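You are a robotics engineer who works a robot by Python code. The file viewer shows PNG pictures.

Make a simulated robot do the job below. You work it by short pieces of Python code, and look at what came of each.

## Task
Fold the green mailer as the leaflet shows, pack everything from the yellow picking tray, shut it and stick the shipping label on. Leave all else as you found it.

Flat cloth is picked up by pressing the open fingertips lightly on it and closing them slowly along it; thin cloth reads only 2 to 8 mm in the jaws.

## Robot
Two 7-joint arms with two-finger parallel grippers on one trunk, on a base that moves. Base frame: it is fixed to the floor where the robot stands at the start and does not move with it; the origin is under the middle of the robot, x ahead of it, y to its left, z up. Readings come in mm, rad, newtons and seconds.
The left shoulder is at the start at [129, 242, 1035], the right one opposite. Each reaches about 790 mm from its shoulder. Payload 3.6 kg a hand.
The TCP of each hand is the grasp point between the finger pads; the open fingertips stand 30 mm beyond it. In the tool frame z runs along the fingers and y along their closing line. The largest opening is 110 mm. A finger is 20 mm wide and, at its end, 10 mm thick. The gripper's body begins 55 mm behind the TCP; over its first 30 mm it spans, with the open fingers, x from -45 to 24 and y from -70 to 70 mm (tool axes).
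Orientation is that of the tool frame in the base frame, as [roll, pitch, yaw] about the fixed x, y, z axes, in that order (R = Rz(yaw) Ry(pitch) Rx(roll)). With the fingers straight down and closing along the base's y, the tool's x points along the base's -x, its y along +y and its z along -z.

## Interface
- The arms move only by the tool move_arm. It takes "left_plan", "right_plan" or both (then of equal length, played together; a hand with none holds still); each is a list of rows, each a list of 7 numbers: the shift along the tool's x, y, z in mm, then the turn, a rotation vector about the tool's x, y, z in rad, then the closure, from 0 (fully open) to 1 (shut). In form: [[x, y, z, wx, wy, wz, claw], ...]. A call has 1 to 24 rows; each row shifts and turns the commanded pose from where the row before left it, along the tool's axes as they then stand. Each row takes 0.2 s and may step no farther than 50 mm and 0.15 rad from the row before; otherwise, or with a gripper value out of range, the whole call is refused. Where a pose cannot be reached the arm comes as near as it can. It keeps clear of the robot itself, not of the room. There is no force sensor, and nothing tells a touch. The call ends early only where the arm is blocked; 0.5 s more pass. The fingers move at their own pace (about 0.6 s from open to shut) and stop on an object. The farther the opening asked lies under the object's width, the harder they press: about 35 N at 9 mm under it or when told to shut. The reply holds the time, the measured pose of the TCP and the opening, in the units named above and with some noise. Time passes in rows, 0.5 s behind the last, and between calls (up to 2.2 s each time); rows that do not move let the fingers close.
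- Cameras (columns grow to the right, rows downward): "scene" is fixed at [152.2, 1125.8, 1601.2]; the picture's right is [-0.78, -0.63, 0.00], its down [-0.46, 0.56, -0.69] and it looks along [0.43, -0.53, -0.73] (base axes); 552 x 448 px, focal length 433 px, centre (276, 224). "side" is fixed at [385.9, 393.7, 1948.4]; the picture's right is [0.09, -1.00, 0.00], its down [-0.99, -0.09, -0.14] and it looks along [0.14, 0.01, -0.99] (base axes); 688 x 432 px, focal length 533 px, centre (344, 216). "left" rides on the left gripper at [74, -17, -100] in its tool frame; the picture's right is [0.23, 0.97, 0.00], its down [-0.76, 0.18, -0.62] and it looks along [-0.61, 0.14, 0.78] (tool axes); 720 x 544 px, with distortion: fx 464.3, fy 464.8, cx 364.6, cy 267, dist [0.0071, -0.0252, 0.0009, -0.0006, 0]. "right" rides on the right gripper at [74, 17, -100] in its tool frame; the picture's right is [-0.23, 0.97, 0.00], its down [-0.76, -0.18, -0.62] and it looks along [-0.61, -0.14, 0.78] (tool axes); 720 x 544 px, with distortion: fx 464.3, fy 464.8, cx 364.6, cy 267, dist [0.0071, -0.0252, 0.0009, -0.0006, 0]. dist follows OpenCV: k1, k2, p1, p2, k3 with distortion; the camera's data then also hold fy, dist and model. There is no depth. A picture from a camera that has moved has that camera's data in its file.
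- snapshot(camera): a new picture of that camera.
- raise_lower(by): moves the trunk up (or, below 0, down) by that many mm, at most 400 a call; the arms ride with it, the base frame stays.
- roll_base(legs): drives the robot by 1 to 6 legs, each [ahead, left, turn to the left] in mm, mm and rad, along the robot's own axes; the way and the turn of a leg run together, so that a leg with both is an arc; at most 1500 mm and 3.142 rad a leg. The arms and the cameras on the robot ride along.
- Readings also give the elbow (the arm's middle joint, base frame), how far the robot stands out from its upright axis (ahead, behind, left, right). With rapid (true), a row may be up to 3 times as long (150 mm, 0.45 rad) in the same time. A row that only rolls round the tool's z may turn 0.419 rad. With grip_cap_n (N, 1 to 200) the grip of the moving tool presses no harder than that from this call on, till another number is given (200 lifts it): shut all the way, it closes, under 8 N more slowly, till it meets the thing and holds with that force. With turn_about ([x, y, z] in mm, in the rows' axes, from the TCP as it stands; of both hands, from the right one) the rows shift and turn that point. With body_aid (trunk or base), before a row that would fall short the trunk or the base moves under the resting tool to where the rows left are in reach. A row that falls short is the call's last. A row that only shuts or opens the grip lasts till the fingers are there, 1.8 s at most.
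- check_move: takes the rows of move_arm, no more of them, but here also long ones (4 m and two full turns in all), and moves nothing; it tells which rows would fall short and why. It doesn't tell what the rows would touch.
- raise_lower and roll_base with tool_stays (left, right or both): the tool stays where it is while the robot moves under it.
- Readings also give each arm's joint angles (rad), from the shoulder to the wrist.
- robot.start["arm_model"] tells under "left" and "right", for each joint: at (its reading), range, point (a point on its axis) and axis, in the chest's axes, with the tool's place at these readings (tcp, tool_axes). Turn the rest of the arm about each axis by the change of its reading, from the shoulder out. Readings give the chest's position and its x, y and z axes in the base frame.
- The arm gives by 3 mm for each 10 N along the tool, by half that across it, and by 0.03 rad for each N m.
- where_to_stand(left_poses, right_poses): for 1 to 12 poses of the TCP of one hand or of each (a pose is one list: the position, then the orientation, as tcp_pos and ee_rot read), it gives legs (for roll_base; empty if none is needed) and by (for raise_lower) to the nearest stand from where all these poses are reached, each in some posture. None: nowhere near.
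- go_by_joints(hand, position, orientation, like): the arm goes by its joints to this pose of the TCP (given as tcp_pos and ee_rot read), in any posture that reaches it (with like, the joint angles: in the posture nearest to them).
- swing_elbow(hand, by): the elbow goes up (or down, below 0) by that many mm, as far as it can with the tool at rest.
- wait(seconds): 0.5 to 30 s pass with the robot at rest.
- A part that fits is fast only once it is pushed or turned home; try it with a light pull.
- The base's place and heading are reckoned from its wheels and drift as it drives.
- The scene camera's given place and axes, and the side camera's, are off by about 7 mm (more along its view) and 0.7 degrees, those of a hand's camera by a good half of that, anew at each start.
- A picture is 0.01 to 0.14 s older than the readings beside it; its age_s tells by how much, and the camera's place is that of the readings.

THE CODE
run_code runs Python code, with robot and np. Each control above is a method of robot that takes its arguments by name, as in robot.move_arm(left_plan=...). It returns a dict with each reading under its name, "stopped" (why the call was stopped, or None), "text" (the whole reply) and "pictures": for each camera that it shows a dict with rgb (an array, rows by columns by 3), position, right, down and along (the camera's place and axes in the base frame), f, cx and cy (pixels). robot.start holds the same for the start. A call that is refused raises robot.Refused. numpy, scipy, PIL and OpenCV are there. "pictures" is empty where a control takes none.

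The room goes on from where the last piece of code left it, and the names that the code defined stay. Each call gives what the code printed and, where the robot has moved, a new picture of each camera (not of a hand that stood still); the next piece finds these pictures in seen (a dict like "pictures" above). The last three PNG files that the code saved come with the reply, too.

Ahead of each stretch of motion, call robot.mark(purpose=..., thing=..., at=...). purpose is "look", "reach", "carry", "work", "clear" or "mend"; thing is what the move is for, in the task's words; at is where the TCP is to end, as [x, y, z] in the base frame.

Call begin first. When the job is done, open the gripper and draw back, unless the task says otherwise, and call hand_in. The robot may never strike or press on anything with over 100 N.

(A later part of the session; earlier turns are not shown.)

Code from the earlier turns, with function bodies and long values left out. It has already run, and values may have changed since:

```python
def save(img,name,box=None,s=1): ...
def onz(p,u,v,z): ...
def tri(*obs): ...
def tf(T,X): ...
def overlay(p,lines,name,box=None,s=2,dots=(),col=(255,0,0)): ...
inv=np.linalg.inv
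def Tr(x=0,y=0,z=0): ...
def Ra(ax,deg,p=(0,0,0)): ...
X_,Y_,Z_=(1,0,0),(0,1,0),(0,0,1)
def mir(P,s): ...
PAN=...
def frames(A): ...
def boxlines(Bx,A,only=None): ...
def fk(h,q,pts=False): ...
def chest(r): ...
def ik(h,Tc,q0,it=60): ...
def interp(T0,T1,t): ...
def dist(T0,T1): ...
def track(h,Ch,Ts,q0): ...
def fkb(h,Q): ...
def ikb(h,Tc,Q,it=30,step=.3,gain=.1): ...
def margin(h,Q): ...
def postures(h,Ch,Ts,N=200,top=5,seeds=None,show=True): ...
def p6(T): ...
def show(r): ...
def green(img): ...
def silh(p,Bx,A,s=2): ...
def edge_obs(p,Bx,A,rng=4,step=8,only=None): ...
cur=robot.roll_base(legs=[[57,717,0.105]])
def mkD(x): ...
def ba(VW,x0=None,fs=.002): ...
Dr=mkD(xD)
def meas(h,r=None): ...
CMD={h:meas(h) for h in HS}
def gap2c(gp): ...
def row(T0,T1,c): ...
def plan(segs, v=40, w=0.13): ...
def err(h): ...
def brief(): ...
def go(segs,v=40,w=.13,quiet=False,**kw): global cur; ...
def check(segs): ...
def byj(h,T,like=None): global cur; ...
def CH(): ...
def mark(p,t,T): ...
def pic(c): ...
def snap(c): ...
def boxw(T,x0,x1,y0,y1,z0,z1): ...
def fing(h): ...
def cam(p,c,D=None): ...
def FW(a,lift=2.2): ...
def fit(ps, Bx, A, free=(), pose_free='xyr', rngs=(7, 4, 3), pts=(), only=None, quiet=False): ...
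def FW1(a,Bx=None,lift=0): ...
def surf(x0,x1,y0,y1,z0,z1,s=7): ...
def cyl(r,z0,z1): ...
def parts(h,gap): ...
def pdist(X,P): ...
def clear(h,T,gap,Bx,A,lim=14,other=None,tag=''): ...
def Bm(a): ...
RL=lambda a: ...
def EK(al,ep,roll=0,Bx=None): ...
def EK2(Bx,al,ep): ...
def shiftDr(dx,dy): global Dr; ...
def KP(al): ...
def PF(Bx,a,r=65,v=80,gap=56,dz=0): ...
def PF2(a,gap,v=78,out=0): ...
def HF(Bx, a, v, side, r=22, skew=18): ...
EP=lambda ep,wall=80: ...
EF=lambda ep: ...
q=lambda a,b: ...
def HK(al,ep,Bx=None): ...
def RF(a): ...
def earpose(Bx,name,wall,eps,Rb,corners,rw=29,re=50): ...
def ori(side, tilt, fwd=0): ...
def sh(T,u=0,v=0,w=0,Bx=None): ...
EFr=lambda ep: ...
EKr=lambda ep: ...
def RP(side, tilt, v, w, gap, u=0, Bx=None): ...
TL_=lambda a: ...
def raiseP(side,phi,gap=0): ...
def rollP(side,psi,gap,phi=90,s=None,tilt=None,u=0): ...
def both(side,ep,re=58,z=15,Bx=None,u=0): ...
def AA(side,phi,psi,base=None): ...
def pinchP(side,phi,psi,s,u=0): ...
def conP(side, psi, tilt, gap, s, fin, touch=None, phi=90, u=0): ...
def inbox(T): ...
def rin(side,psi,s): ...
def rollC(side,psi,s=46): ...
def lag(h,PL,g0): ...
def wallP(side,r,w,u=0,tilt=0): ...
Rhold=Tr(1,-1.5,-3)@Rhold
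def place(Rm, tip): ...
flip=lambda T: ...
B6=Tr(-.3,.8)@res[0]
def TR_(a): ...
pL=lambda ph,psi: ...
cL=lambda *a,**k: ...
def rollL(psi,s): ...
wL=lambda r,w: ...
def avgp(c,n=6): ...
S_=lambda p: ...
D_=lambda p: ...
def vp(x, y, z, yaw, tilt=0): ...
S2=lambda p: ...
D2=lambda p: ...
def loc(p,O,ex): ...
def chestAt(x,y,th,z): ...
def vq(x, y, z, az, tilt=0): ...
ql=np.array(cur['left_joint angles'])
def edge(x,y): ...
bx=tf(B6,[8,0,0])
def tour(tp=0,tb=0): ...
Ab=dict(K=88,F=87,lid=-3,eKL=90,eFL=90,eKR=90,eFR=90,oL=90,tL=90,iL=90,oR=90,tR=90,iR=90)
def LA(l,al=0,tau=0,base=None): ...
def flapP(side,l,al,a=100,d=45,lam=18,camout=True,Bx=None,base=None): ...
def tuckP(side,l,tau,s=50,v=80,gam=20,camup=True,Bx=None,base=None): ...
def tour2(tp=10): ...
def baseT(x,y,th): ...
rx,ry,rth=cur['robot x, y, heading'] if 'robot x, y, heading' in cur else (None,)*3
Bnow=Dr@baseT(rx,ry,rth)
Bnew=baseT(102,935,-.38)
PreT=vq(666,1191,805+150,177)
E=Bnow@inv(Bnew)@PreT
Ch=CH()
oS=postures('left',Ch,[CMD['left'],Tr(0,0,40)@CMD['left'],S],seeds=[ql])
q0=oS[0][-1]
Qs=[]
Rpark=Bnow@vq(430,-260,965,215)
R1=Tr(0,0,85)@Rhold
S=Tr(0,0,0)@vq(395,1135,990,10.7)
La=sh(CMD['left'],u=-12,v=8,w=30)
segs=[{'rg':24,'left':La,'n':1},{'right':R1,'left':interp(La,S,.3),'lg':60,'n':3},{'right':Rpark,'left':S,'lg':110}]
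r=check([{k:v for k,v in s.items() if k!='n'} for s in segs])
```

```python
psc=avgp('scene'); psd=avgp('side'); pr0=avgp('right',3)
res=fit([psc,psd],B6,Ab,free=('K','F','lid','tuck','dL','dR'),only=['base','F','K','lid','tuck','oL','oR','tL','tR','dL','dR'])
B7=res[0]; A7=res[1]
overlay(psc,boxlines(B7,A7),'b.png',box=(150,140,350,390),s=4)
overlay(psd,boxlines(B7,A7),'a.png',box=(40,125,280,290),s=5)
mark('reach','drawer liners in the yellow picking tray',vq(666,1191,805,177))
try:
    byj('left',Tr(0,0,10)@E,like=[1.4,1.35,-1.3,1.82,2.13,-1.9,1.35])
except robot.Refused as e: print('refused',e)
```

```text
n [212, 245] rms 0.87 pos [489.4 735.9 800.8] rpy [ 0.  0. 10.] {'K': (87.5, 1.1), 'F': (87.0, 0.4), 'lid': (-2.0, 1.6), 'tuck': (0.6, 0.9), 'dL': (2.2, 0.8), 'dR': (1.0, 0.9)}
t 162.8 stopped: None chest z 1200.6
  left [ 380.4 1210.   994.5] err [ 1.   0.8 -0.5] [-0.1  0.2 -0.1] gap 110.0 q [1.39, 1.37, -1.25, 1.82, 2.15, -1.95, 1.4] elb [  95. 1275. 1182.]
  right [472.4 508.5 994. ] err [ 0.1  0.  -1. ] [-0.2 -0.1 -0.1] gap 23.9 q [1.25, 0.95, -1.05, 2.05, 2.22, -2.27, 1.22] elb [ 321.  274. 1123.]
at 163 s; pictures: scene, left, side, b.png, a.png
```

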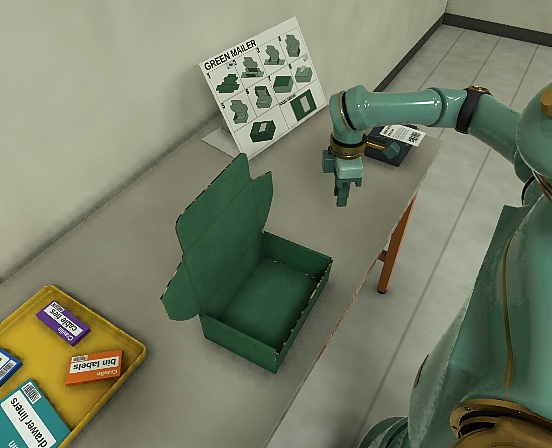

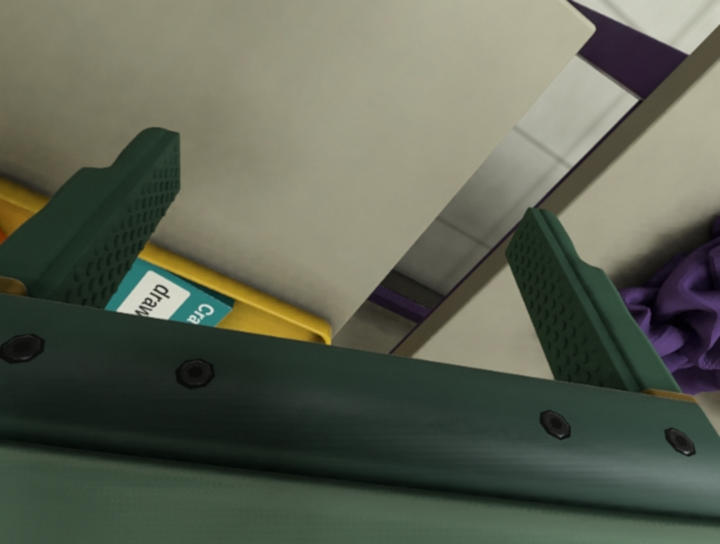

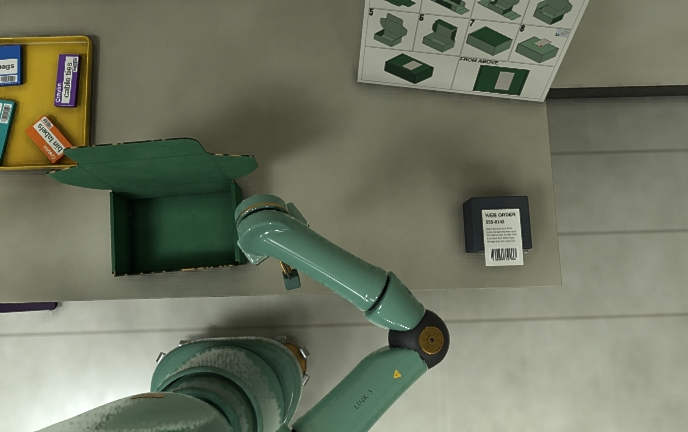

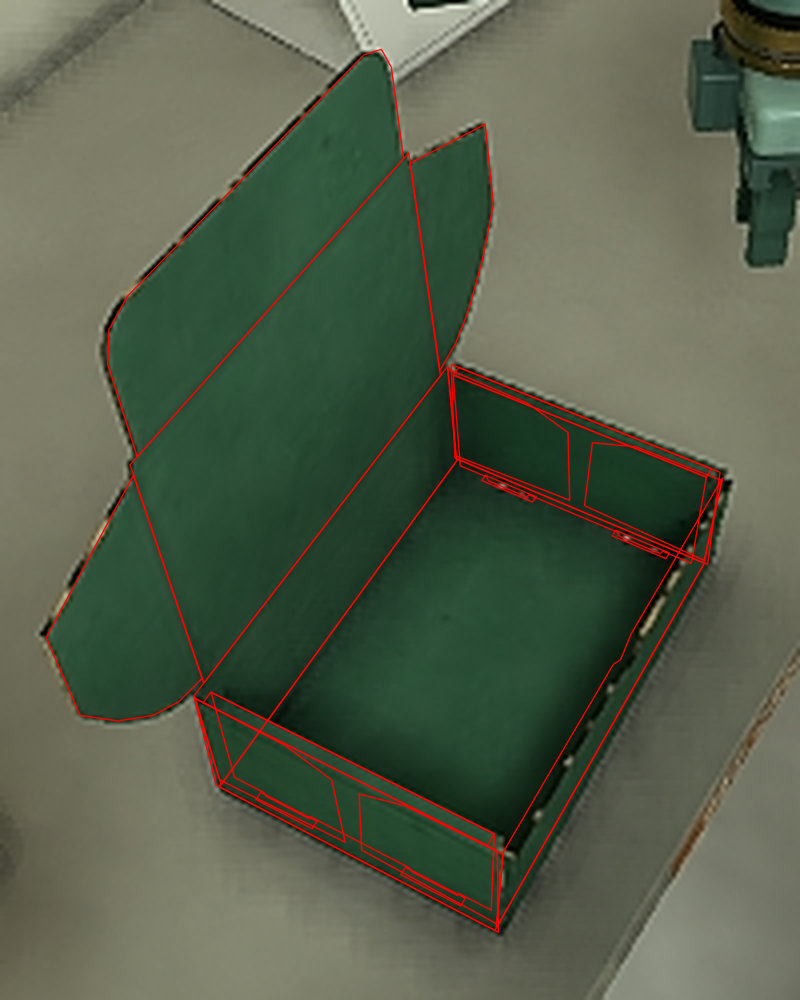

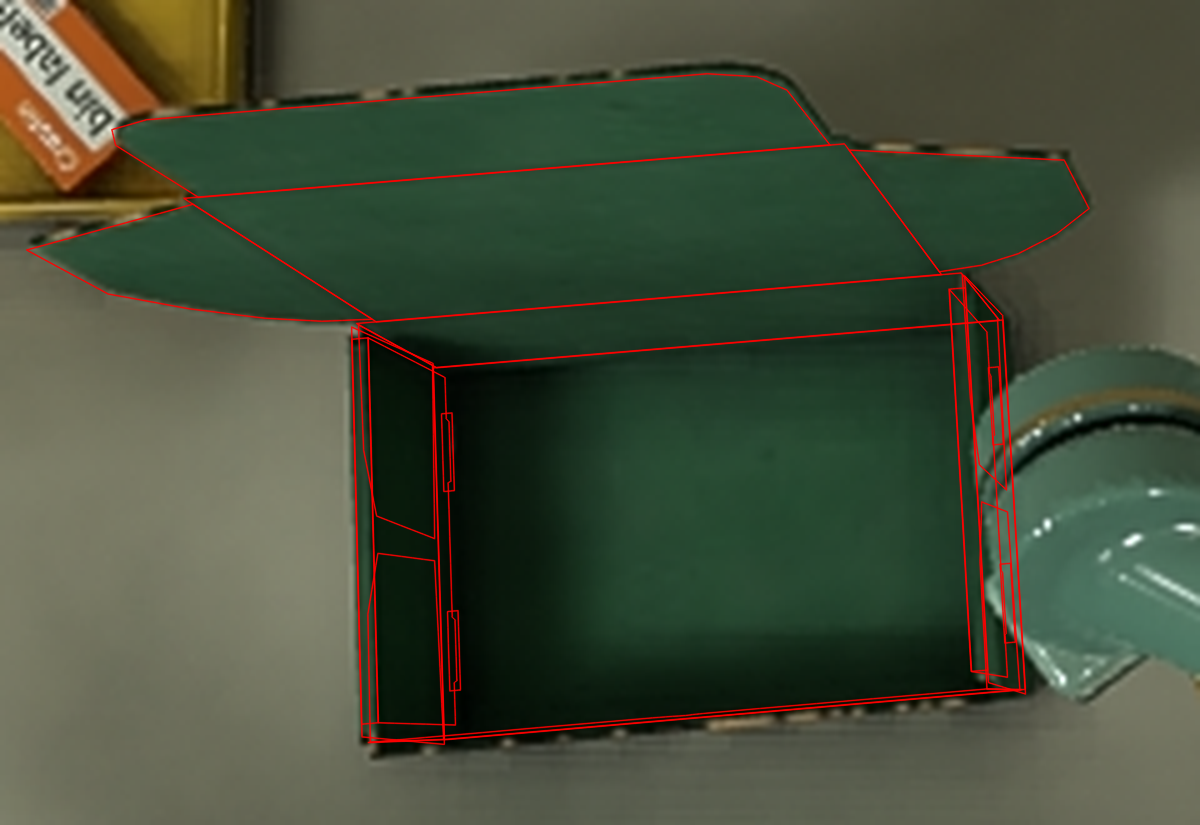

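```python
def legTo(x,y,th):
    Bn=Dr@baseT(*cur['robot x, y, heading']); D=inv(Bn)@baseT(x,y,th); a=np.arctan2(D[1,0],D[0,0])
    V=np.eye(2) if abs(a)<1e-4 else np.array([[np.sin(a),-(1-np.cos(a))],[1-np.cos(a),np.sin(a)]])/a
    return [float(v) for v in np.linalg.solve(V,D[:2,3])]+[float(a)]
leg=legTo(102,935,-.38); print(leg)
mark('reach','drawer liners in the yellow picking tray',vq(666,1191,805,177))
cur=robot.roll_base(legs=[leg]); print(cur['stopped'],cur['robot x, y, heading'],(Dr@baseT(*cur['robot x, y, heading']))[:2,3])
for h in CMD: CMD[h]=meas(h)
brief()
pl=avgp('left',3); pr=avgp('right',3); psc=avgp('scene',3); psd=avgp('side',3)
save(pl['rgb'],'c.png',s=1.6)
overlay(pr,boxlines(B7,A7),'b.png',s=1.6)
```

```text
[61.82439858645357, 236.43848230763012, -0.5100381323951854]
None [106.8, 942.5, -0.387] [109.2 935.6]
t 164.9 stopped: None chest z 1200.8
  left [ 670.3 1193.5  994. ] err [0. 0. 0.] [0. 0. 0.] gap 110.0 q [1.39, 1.37, -1.25, 1.82, 2.15, -1.95, 1.4] elb [ 451. 1386. 1182.]
  right [409.6 536.2 993.2] err [0. 0. 0.] [0. 0. 0.] gap 23.9 q [1.25, 0.95, -1.05, 2.05, 2.22, -2.27, 1.22] elb [ 162.  400. 1122.]
at 165 s; pictures: scene, right, left, side, c.png, b.png
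```

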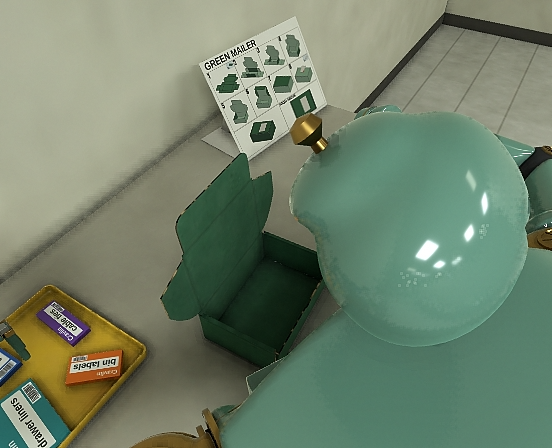

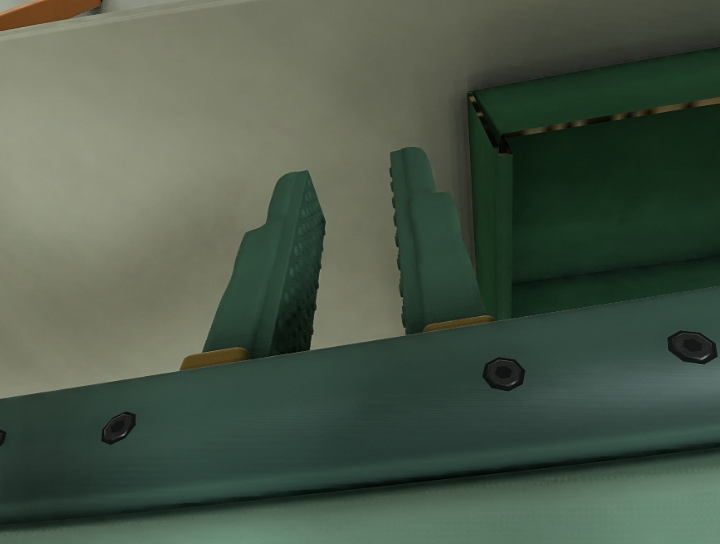

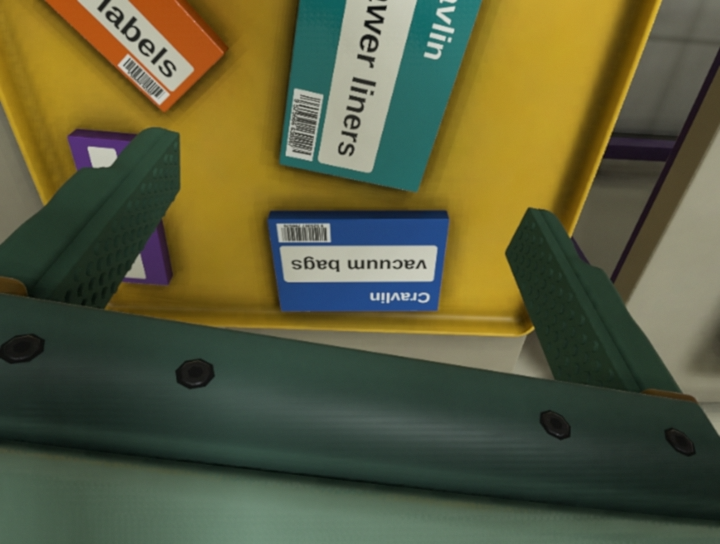

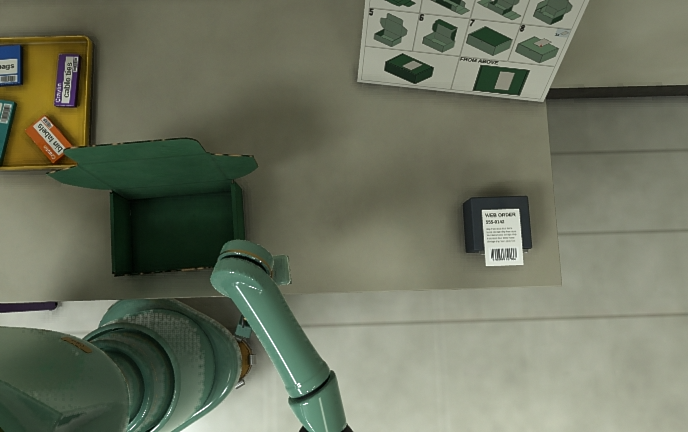

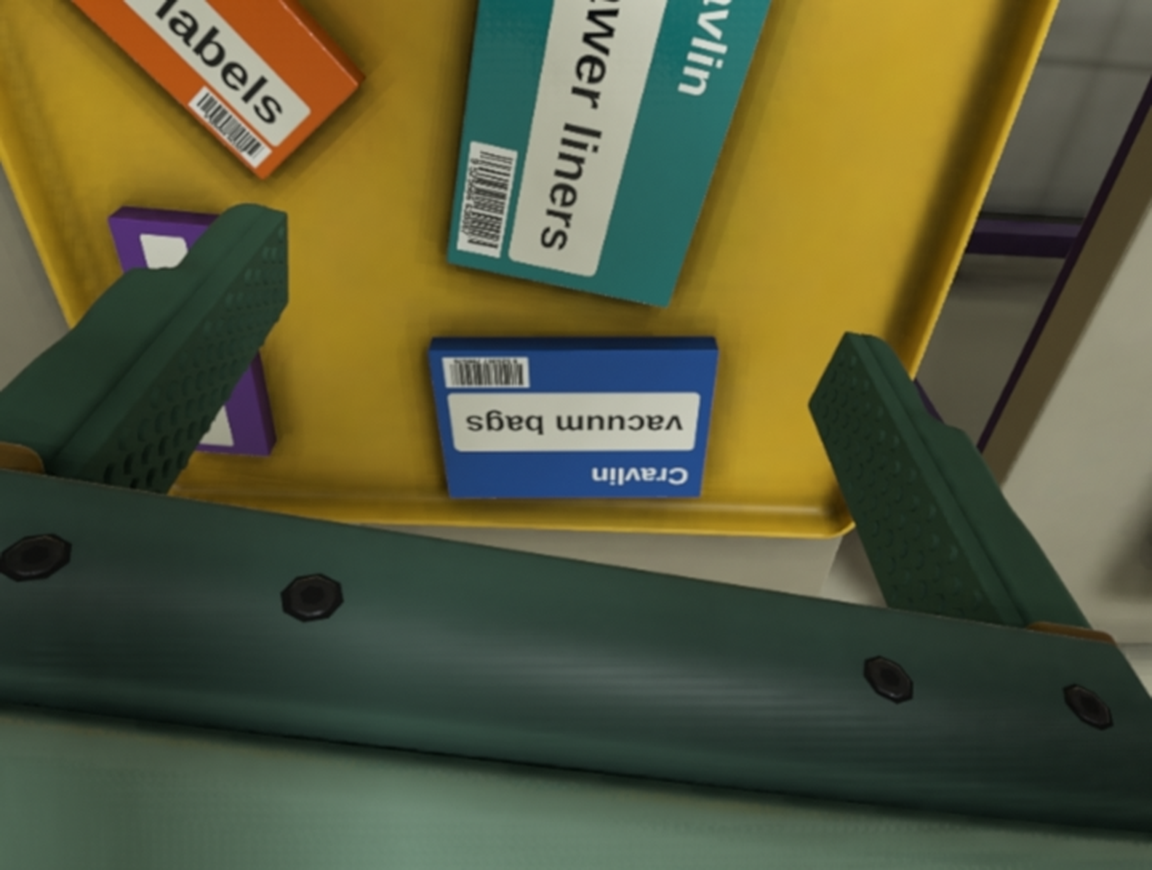

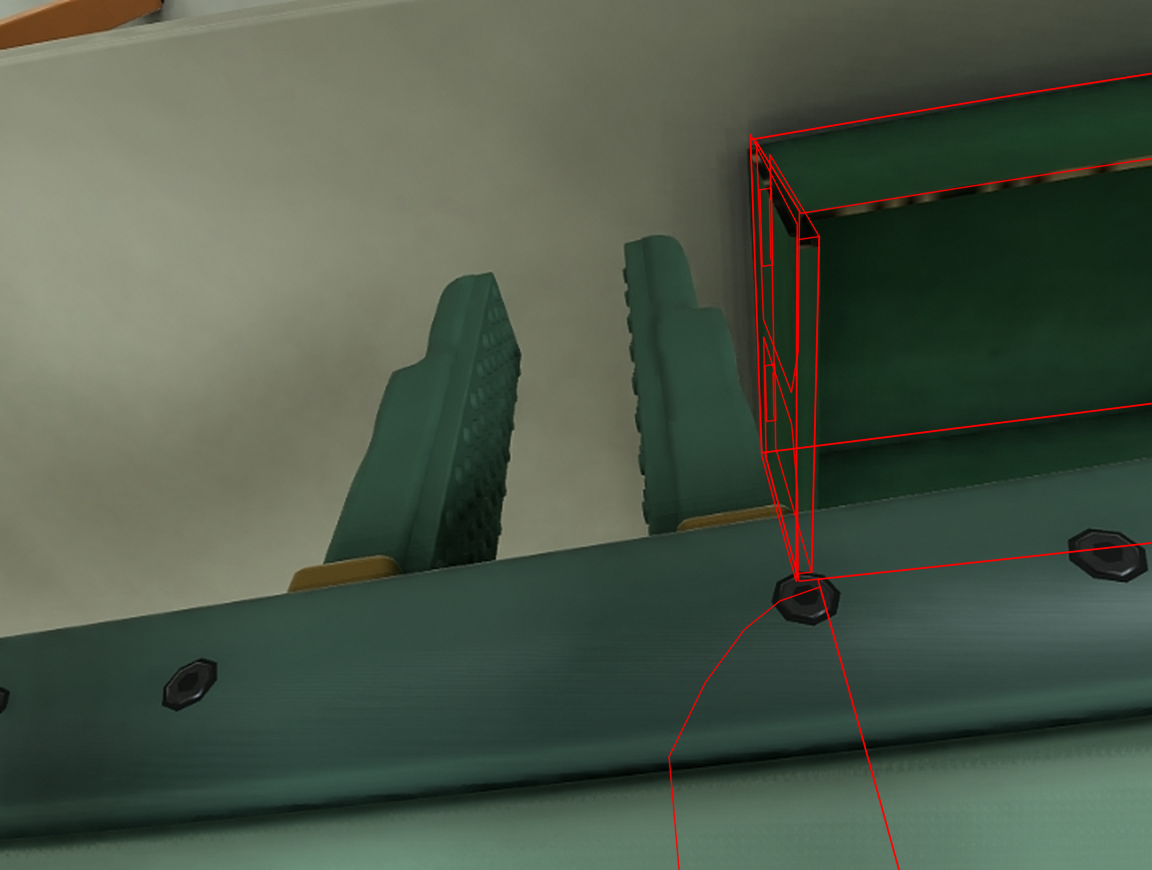

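```python
L_=lambda a,b,z=815.5: onz(pl,*q(a,b),z)
print('or A',L_(263,180).round(1),'(713.2,1069.3)'); print('or B',L_(359,85).round(1),'(675.2,1106.8)')
print('teal FR',L_(447,262).round(1),'(738.2,1141.5)','FL',L_(668,306).round(1),'R edge',L_(477,2).round(1),'L edge',L_(769,2).round(1))
print('blue',[L_(*p).round(1).tolist() for p in ((430,351),(718,351),(702,497),(449,497))],'(780.1,1135.3)')
print('blue foot',[L_(*p,802).round(1).tolist() for p in ((433,338),(714,338))])
print('purple',[L_(*p).round(1).tolist() for p in ((108,219),(271,455))],'(741.2,1009.5) (853.4,1059.8)')
print('tray corner',L_(845,532,820).round(1),L_(1052,2,820).round(1))
for k,(a,b,c) in {'or A':((424,521),(313,629),(263,180)),'or B':((392,684),(176,737),(359,85)),'teal':((180,648),(102,535),(447,262)),'blue':((122,551),(143,410),(430,351))}.items():
    print(k,tri(S_(a),D_(b),(pl,*q(*c))))
overlay(psd,fing('right')+fing('left'),'a.png',box=(200,220,320,330),s=8)
overlay(psc,fing('left'),'b.png',box=(0,290,90,400),s=8)
```

```text
or A [ 719.6 1080.1  815.5] (713.2,1069.3)
or B [ 678.7 1116.5  815.5] (675.2,1106.8)
teal FR [ 741.4 1151.5  815.5] (738.2,1141.5) FL [ 745.3 1245.8  815.5] R edge [ 645.5 1155.3  815.5] L edge [ 628.3 1251.2  815.5]
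blue [[785.9, 1146.8, 815.5], [763.4, 1273.4, 815.5], [851.2, 1290.7, 815.5], [874.1, 1160.9, 815.5]] (780.1,1135.3)
blue foot [[787.5, 1146.1, 802.0], [764.8, 1273.9, 802.0]]
purple [[746.1, 1018.3, 815.5], [860.7, 1072.2, 815.5]] (741.2,1009.5) (853.4,1059.8)
tray corner [ 858.6 1371.2  820. ] [ 610.3 1342.3  820. ]
or A (array([ 719.2, 1073.6,  808.3]), [5.0, 3.5, 5.2])
or B (array([ 679.4, 1110.9,  807.2]), [4.5, 2.1, 4.0])
teal (array([ 742.9, 1146.2,  807.5]), [4.8, 2.2, 5.1])
blue (array([ 785.8, 1140.7,  809.5]), [5.0, 3.7, 6.5])
at 165 s; pictures: a.png, b.png
```

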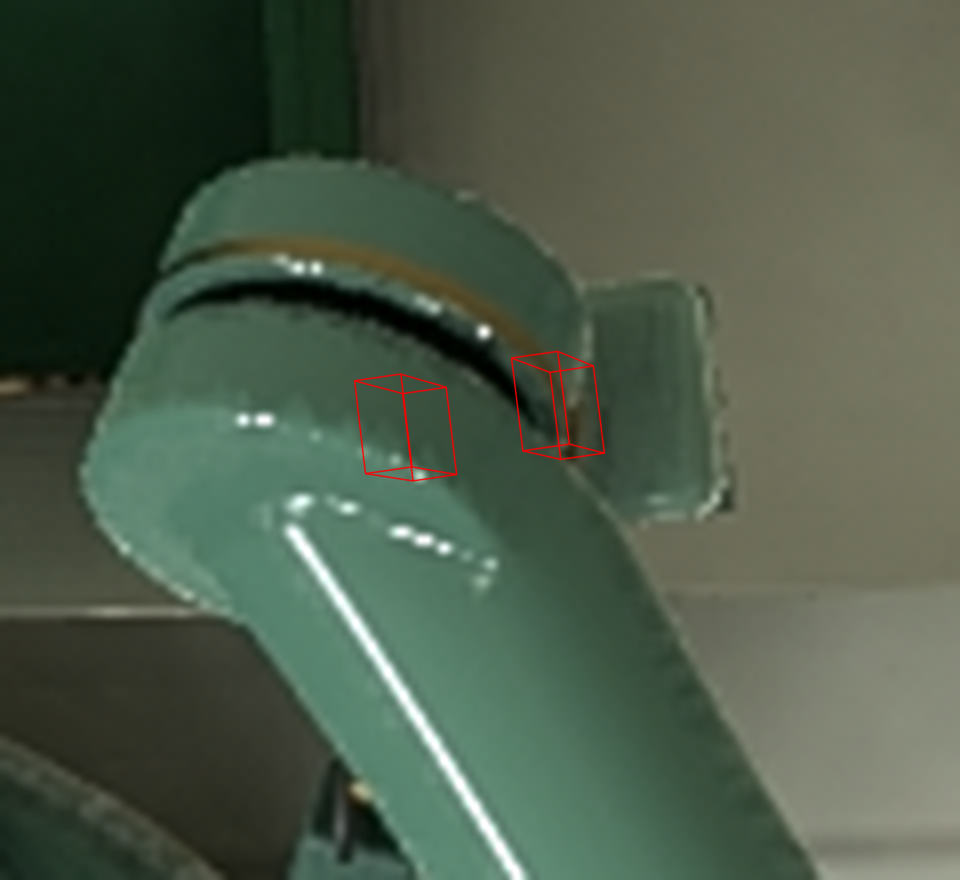

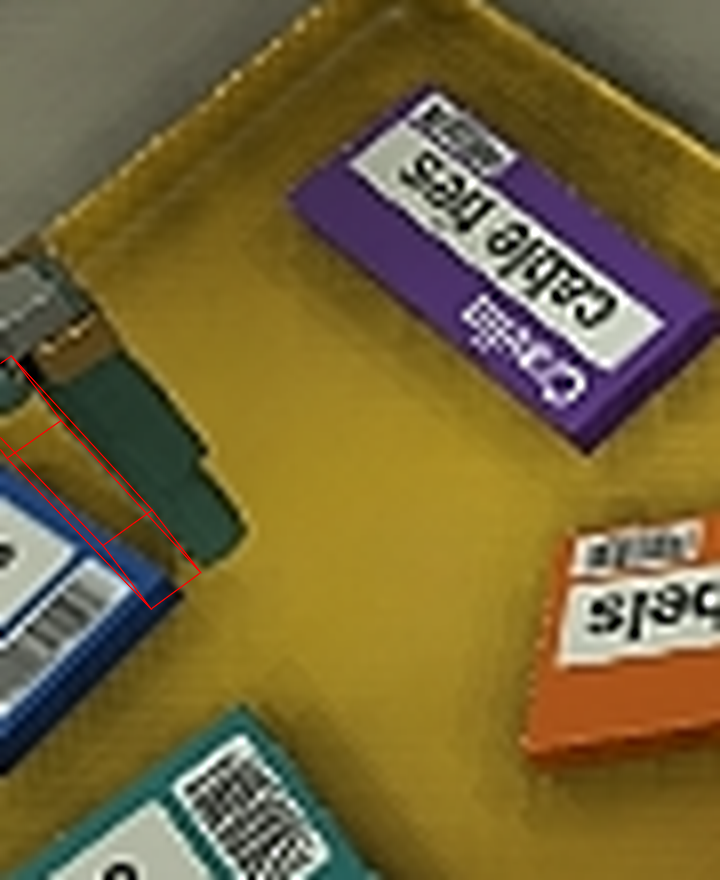

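```python
print('rim outer',[L_(a,b,820).round(1).tolist() for a,b in ((420,526),(600,532),(800,537))])
print('floor edge',[L_(a,b,803).round(1).tolist() for a,b in ((380,506),(750,513))])
save(pl['rgb'],'a.png',box=(200,270,560,350),s=4)
Tteal=vq(668,1201.8,804.5,177.55)
go([{'left':Tr(0,0,32)@Tteal}],v=40)
pl2=avgp('left',3)
def rect(c,az,L,W,z):
    T=Tr(c[0],c[1],z)@Ra(Z_,az); return [tf(T,np.array([(L/2,W/2,0),(L/2,-W/2,0),(-L/2,-W/2,0),(-L/2,W/2,0),(L/2,W/2,0)]))]
overlay(pl2,fing('left')+rect((668,1201.8),-2.45,151,95,815.5)+rect((818.7,1218),100,130,89.5,815.5),'c.png',s=1.6)
```

```text
rim outer [[893.5, 1147.6, 820.0], [881.4, 1242.3, 820.0], [866.5, 1348.9, 820.0]]
floor edge [[899.6, 1123.2, 803.0], [869.5, 1325.0, 803.0]]
rows 4
t 166.3 stopped: None chest z 1201.4
  left [ 666.3 1202.5  866.9] err [-1.7  0.7  0.4] [ 0.1 -0.1 -0. ] gap 110.0 q [1.12, 1.32, -1.32, 1.72, 1.82, -1.51, 1.18] elb [ 450. 1378. 1146.]
  right [410.1 533.7 992.5] err [ 0.5 -2.5 -0.7] [ 0.  -0.1  0. ] gap 23.9 q [1.25, 0.95, -1.05, 2.05, 2.22, -2.27, 1.22] elb [ 162.  400. 1122.]
at 166 s; pictures: scene, left, side, a.png, c.png
```

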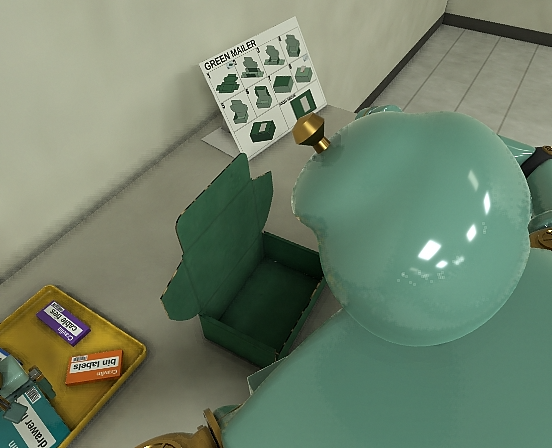

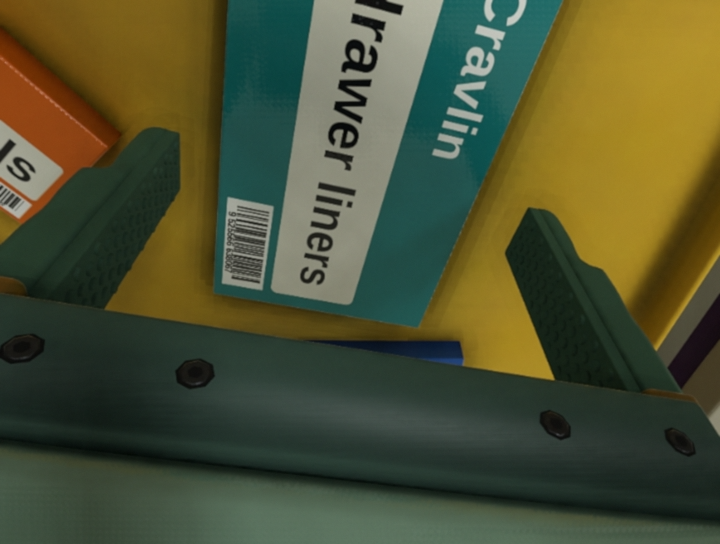

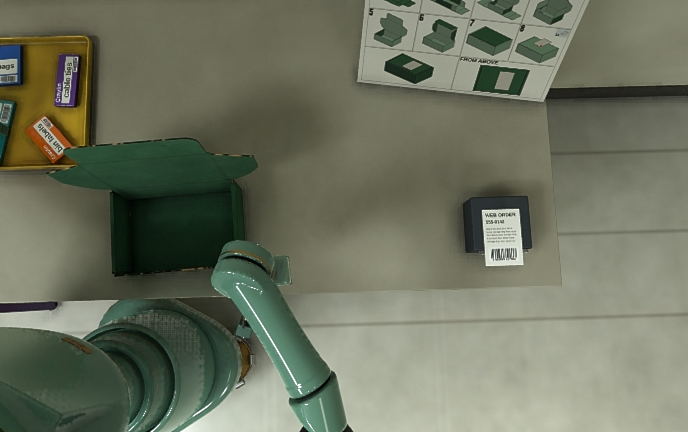

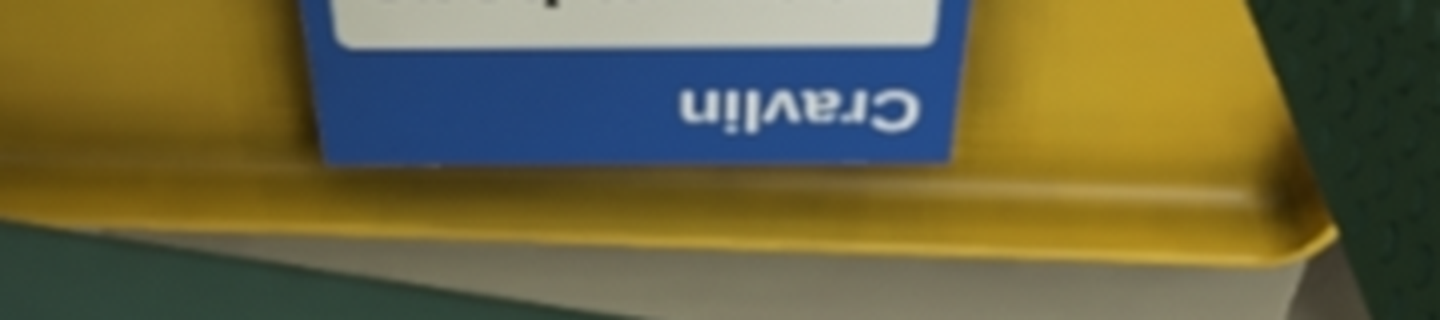

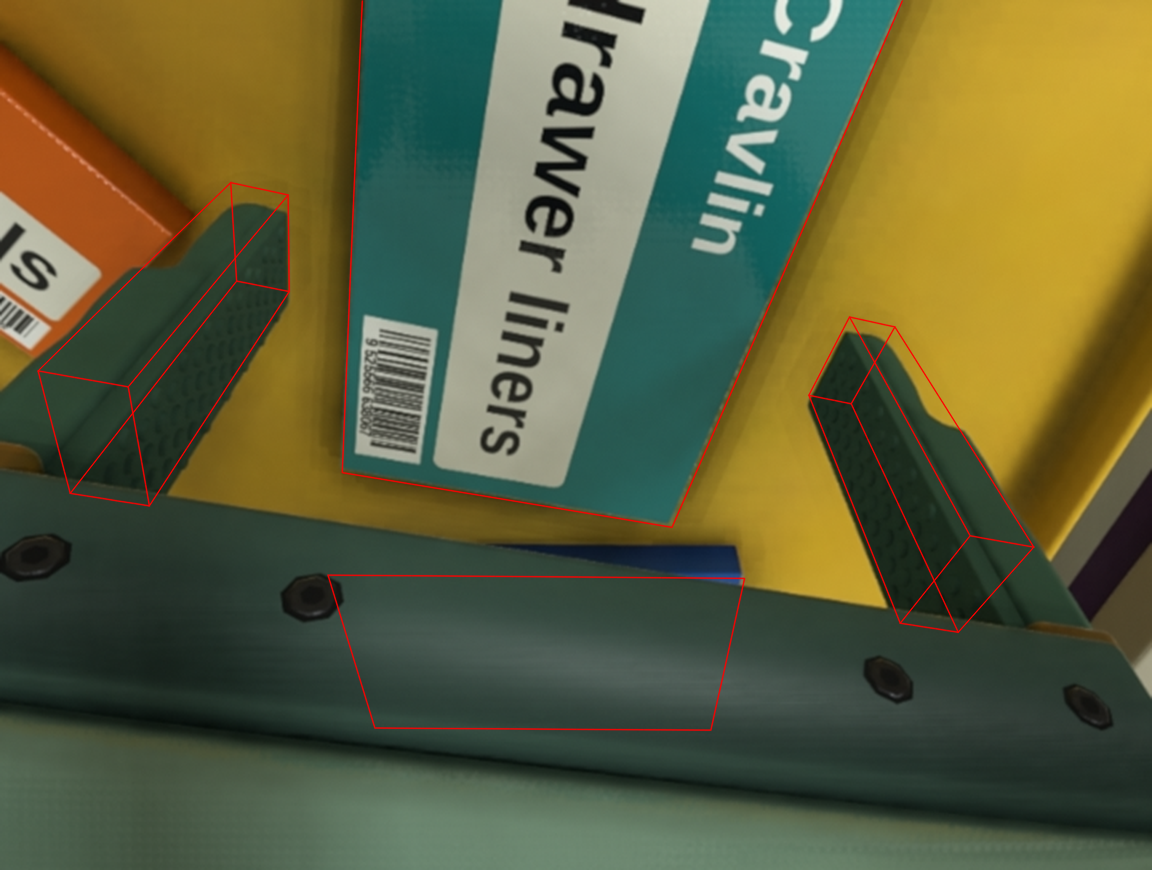

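```python
B6=Tr(3,2)@B7; A7=dict(Ab,K=87.5,F=86,lid=-2.5)
def bq(u,v,w,az,tilt=0):
    P=tf(B6,[u,v,w]); return vq(P[0],P[1],P[2],az+np.degrees(np.arctan2(B6[1,0],B6[0,0])),tilt)
ql=np.array(cur['left_joint angles'])
Tteal=vq(668.5,1201.5,805.3,177.55)
W=[Tr(-5,0,45)@Tteal,vq(560,1090,880,140),bq(-5,245,104,100),bq(-12,130,110,92),bq(-2,0,104,90)]
for a,b in zip(W,W[1:]):
    for f in (.5,1): clear('left',interp(a,b,f),95,B6,A7,30,(CMD['right'],24),str(inbox(interp(a,b,f))))
r=check([{'left':T} for T in [Tteal]+W+[bq(0,0,4,90)]])
```

```text
[188.1 381.   64.4] hands 516
[127.5 335.1  79.2] hands 442
[ 61.3 290.   91.6] hands 380
[ -5. 245. 104.] hands 319
[ -8.5 187.5 107. ] hands 263
[-12. 130. 110.] f+/oL 28, f+/tL 28, f+/iL 28, f-/oL 28, f-/tL 28, f-/iL 28, hands 206
[ -7.  65. 107.] hands 148
[ -2.   0. 104.] f+/lid 28, hands 95
every row is in reach
at 166 s; pictures: scene, side
```

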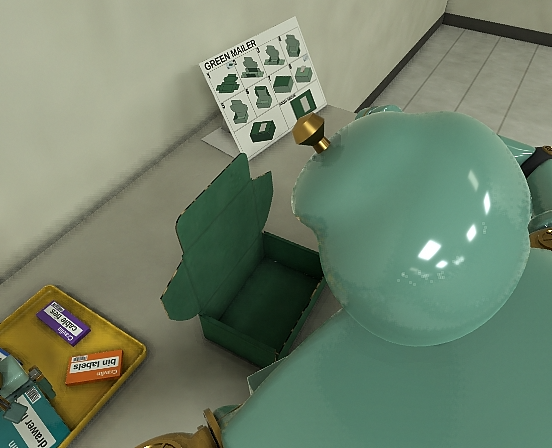

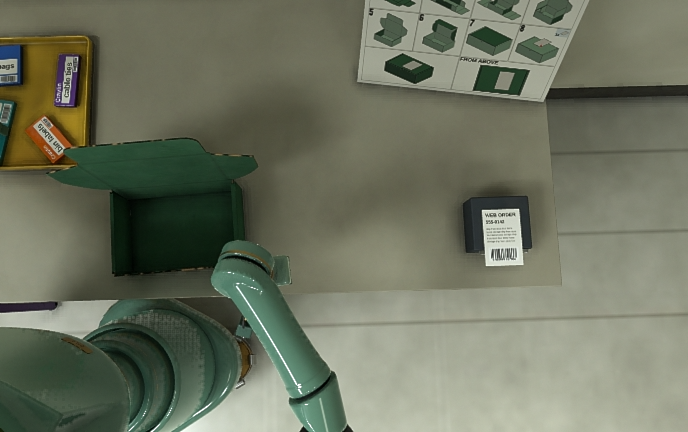

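```python
go([{'left':Tteal,'n':2},{'lg':88,'n':1}])
g=cur['left_finger_gap']
if 90<g<99:
    mark('carry','drawer liners',bq(0,0,4,90))
    go([{'left':W[0],'n':2}]+[{'left':T} for T in W[1:]],v=42,w=.14)
pl=avgp('left',3); psd=avgp('side',3); pr=avgp('right',2)
overlay(pl,boxlines(B6,A7),'c.png',s=1.6)
overlay(psd,boxlines(B7,A7)+fing('left'),'a.png',box=(40,125,300,310),s=4.5)
```

```text
rows 3
t 167.6 stopped: None chest z 1201.4
  left [ 667.7 1199.9  835.5] err [-0.8 -1.6  0.2] [ 0.1 -0.1 -0. ] gap 93.6 q [1.07, 1.28, -1.34, 1.66, 1.76, -1.43, 1.15] elb [ 455. 1373. 1135.]
  right [410.2 533.7 992.3] err [ 0.6 -2.5 -0.9] [ 0.1  0.  -0. ] gap 23.9 q [1.25, 0.95, -1.05, 2.05, 2.22, -2.27, 1.22] elb [ 162.  400. 1122.]
rows 18
t 171.8 stopped: None chest z 1201.9
  left [491.9 736.9 935.3] err [ 1.5 -0.7  0.5] [-0.1  0.   0.2] gap 93.3 q [1.39, 0.09, -1.44, 1.57, 1.95, -2.05, 1.12] elb [ 532. 1028. 1104.]
  right [410.5 534.  992.4] err [ 0.9 -2.2 -0.8] [0. 0. 0.] gap 23.9 q [1.24, 0.95, -1.05, 2.05, 2.21, -2.27, 1.22] elb [ 162.  400. 1122.]
at 172 s; pictures: scene, left, side, c.png, a.png
```

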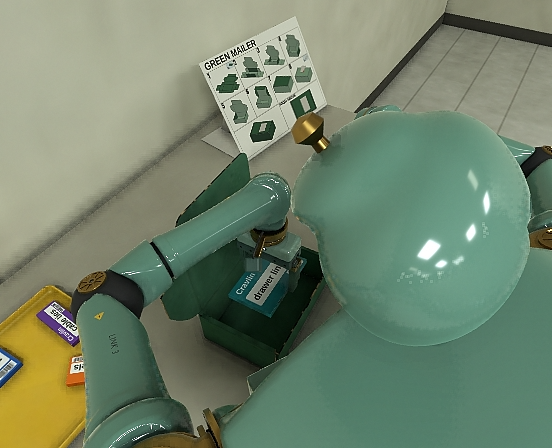

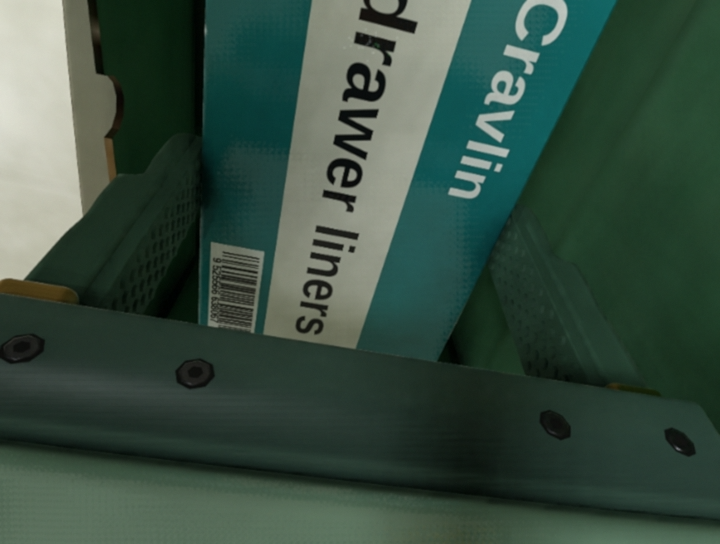

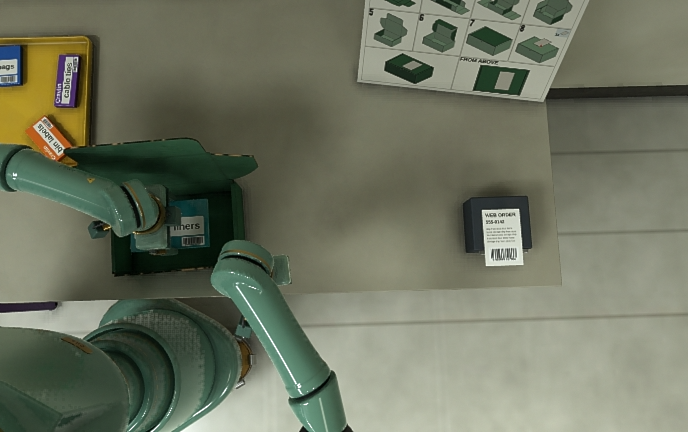

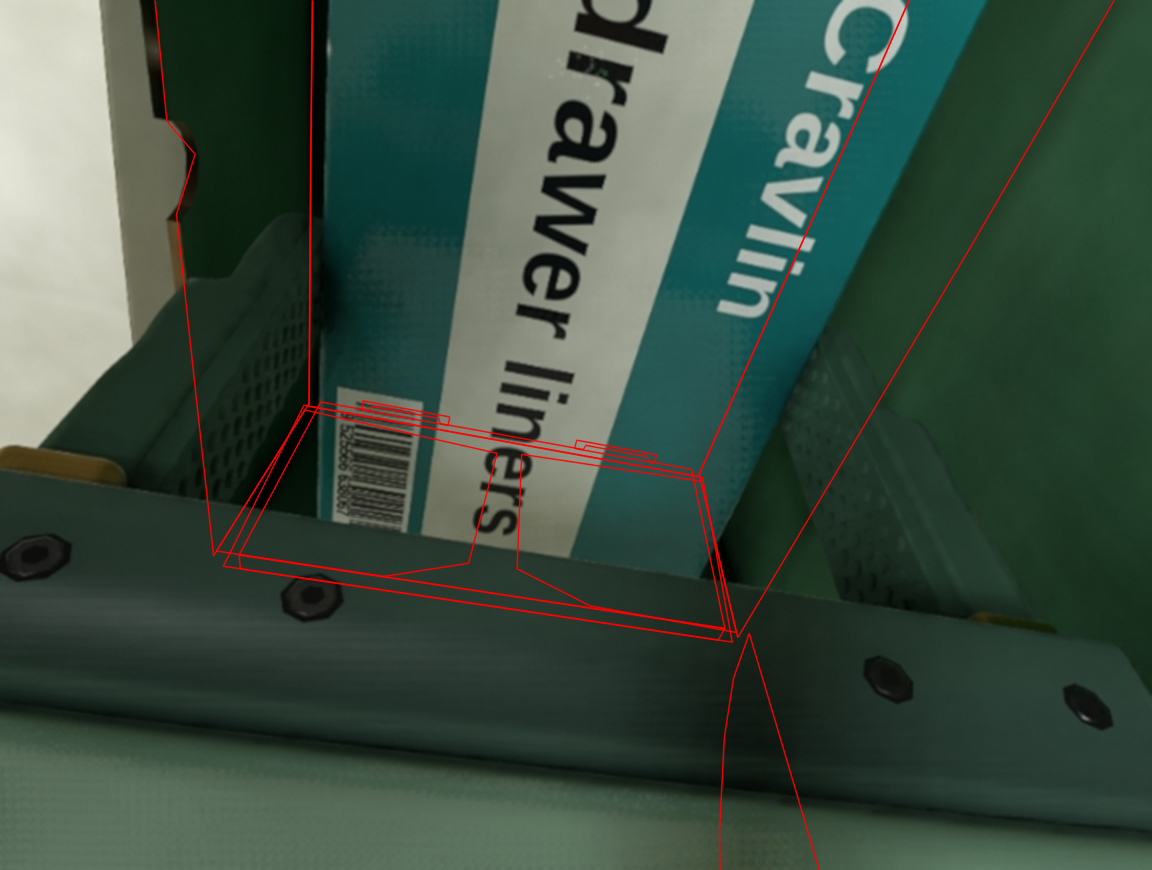

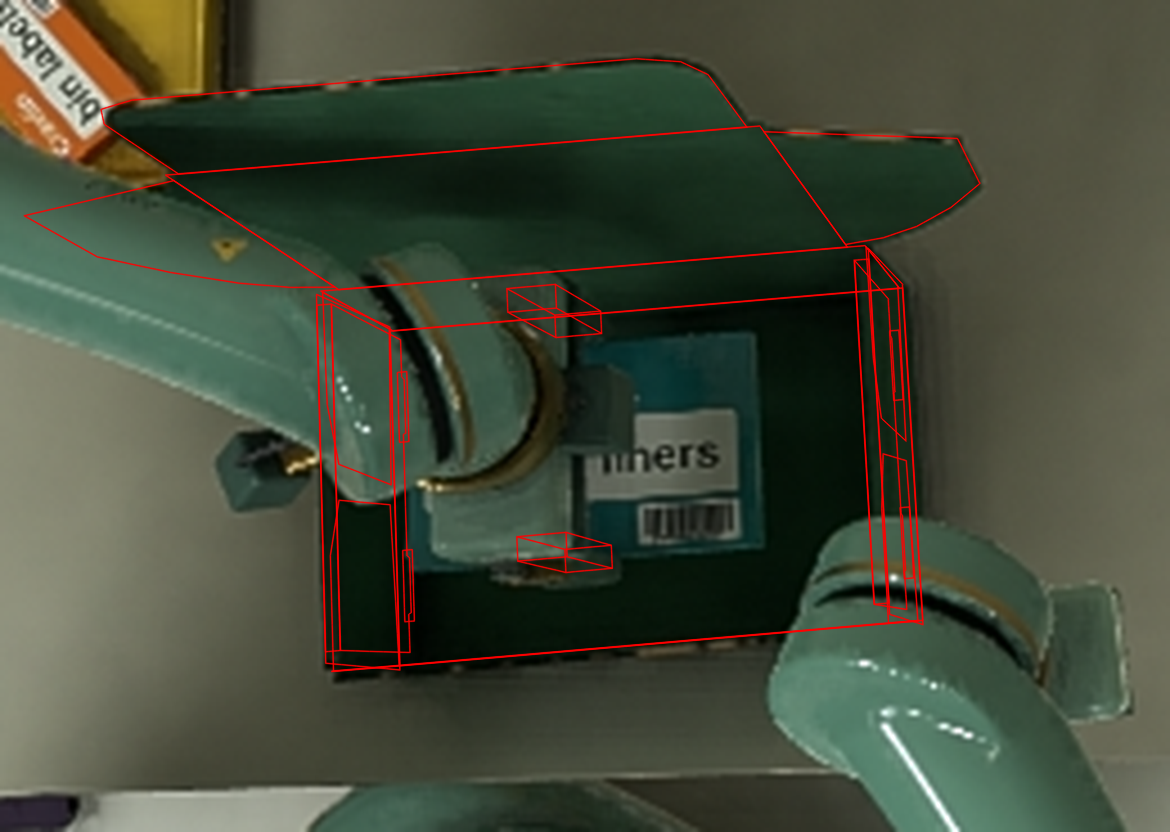

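```python
def armclear(h,Q,A,Bx=None,Ch=None):
    Ch=CH() if Ch is None else Ch; Bx=B6 if Bx is None else Bx
    R,t,P,Ax=fkb(h,np.atleast_2d(Q)); Pw=tf(Ch,P[0]); f=np.linspace(0,1,15)[:,None]
    segsA={'fore':Pw[4]+f*(Pw[5]-Pw[4]),'elb':Pw[3]+f*(Pw[4]-Pw[3]),'upper':Pw[2]+f*(Pw[3]-Pw[2])}; Fr=frames(A); out={}
    for n,X in segsA.items():
        d={k:pdist(tf(inv(Bx@Fr[k]),X),PAN[k][2]).min() for k in ('lid','tuck','dL','dR')}; k=min(d,key=d.get); out[n]='%s %.0f'%(k,d[k])
    return out,Pw[3].round(),Pw[4].round()
ql=np.array(cur['left_joint angles']); print(armclear('left',ql,A7))
Q=ql[None]
for w in (80,50,25,4):
    Q,e,P=ikb('left',inv(CH())@bq(0,0,w,90),Q,15,.2,gain=0); print(w,Q[0].round(2),armclear('left',Q[0],A7))
R,t,P,Ax=fkb('left',ql[None]); Pw=tf(CH(),P[0])
overlay(psd,[Pw[2:7]],'a.png',box=(0,125,220,280),s=5)
```

```text
({'fore': 'tuck 52', 'elb': 'tuck 73', 'upper': 'dL 131'}, array([ 536., 1022., 1106.]), array([ 540.,  926., 1106.]))
80 [ 1.3  0.1 -1.4  1.6  1.9 -2.   1.1] ({'fore': 'tuck 52', 'elb': 'dL 73', 'upper': 'dL 121'}, array([ 530., 1025., 1089.]), array([ 536.,  928., 1085.]))
50 [ 1.3  0.1 -1.4  1.5  1.8 -2.   1. ] ({'fore': 'tuck 54', 'elb': 'dL 55', 'upper': 'dL 112'}, array([ 522., 1026., 1069.]), array([ 530.,  930., 1061.]))
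25 [ 1.2  0.1 -1.4  1.5  1.7 -1.9  1. ] ({'fore': 'dL 44', 'elb': 'dL 44', 'upper': 'dL 108'}, array([ 514., 1027., 1054.]), array([ 524.,  931., 1042.]))
4 [ 1.2  0.1 -1.5  1.4  1.6 -1.9  0.9] ({'fore': 'dL 39', 'elb': 'dL 39', 'upper': 'dL 107'}, array([ 507., 1027., 1042.]), array([ 519.,  932., 1027.]))
at 172 s; pictures: a.png
```

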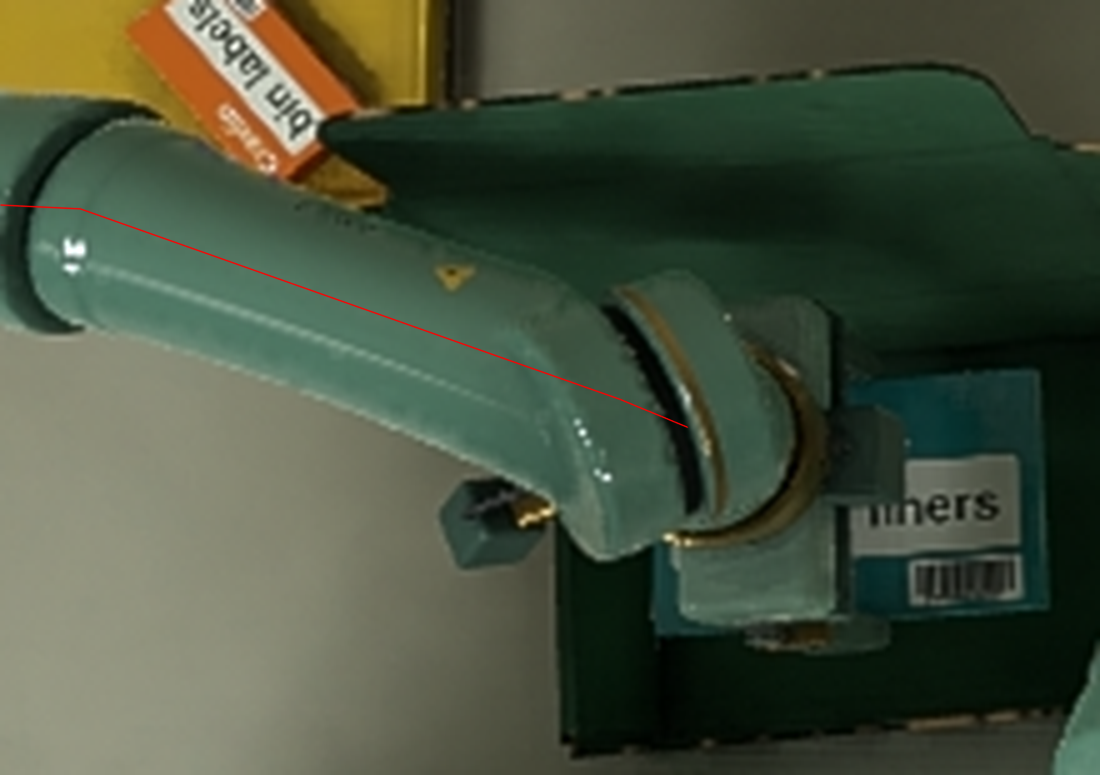

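```python
mark('carry','drawer liners',bq(-2,0,4,90))
go([{'left':bq(-3,0,20,90),'n':3},{'left':bq(-2,0,4.2,90),'n':2}])
print(armclear('left',np.array(cur['left_joint angles']),A7))
psd1=snap('side'); psc1=snap('scene')
Tblue=vq(818.7,1216,805.5,100)
mark('reach','vacuum bags in the yellow picking tray',Tblue)
back=[{'lg':103,'n':1},{'left':bq(-4,0,100,90),'n':3},{'left':bq(-12,130,110,90)},{'left':bq(-5,250,106,90)},{'left':vq(600,1105,890,100),'lg':100},{'left':Tr(-6,0,40)@Tblue}]
r=check([{k:v for k,v in s.items() if k!='n'} for s in back[1:]]+[{'left':Tblue}])
if 'every row' in r['text']: go(back,v=45)
pl=avgp('left',3)
overlay(pl,fing('left')+rect((818.7,1218),100,130,89.5,815.5),'c.png',s=1.6)
save(psd1['rgb'],'a.png',box=(0,125,300,310),s=3.5)
```

```text
rows 5
t 173.2 stopped: None chest z 1200.9
  left [490.3 736.9 835.9] err [-0.1 -0.7  0.9] [-0.   0.   0.2] gap 93.3 q [1.18, 0.06, -1.46, 1.43, 1.65, -1.9, 0.94] elb [ 505. 1031. 1042.]
  right [410.3 533.5 992.2] err [ 0.7 -2.7 -1. ] [ 0.1  0.  -0. ] gap 23.9 q [1.25, 0.95, -1.06, 2.05, 2.22, -2.27, 1.22] elb [ 162.  400. 1122.]
({'fore': 'dL 40', 'elb': 'dL 40', 'upper': 'dL 105'}, array([ 508., 1024., 1043.]), array([ 519.,  930., 1027.]))
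every row is in reach
rows 21
t 178.7 stopped: None chest z 1198.8
  left [ 810.7 1214.6  877.1] err [-2.  -1.4  1.6] [-0.  0. -0.] gap 100.5 q [1.24, 0.88, -1.11, 0.84, 1.83, -1.74, -0.58] elb [ 527. 1274. 1111.]
  right [410.3 533.8 992.4] err [ 0.7 -2.4 -0.8] [ 0.1  0.  -0. ] gap 23.9 q [1.25, 0.95, -1.06, 2.05, 2.22, -2.28, 1.23] elb [ 161.  399. 1124.]
at 179 s; pictures: scene, left, side, c.png, a.png
```

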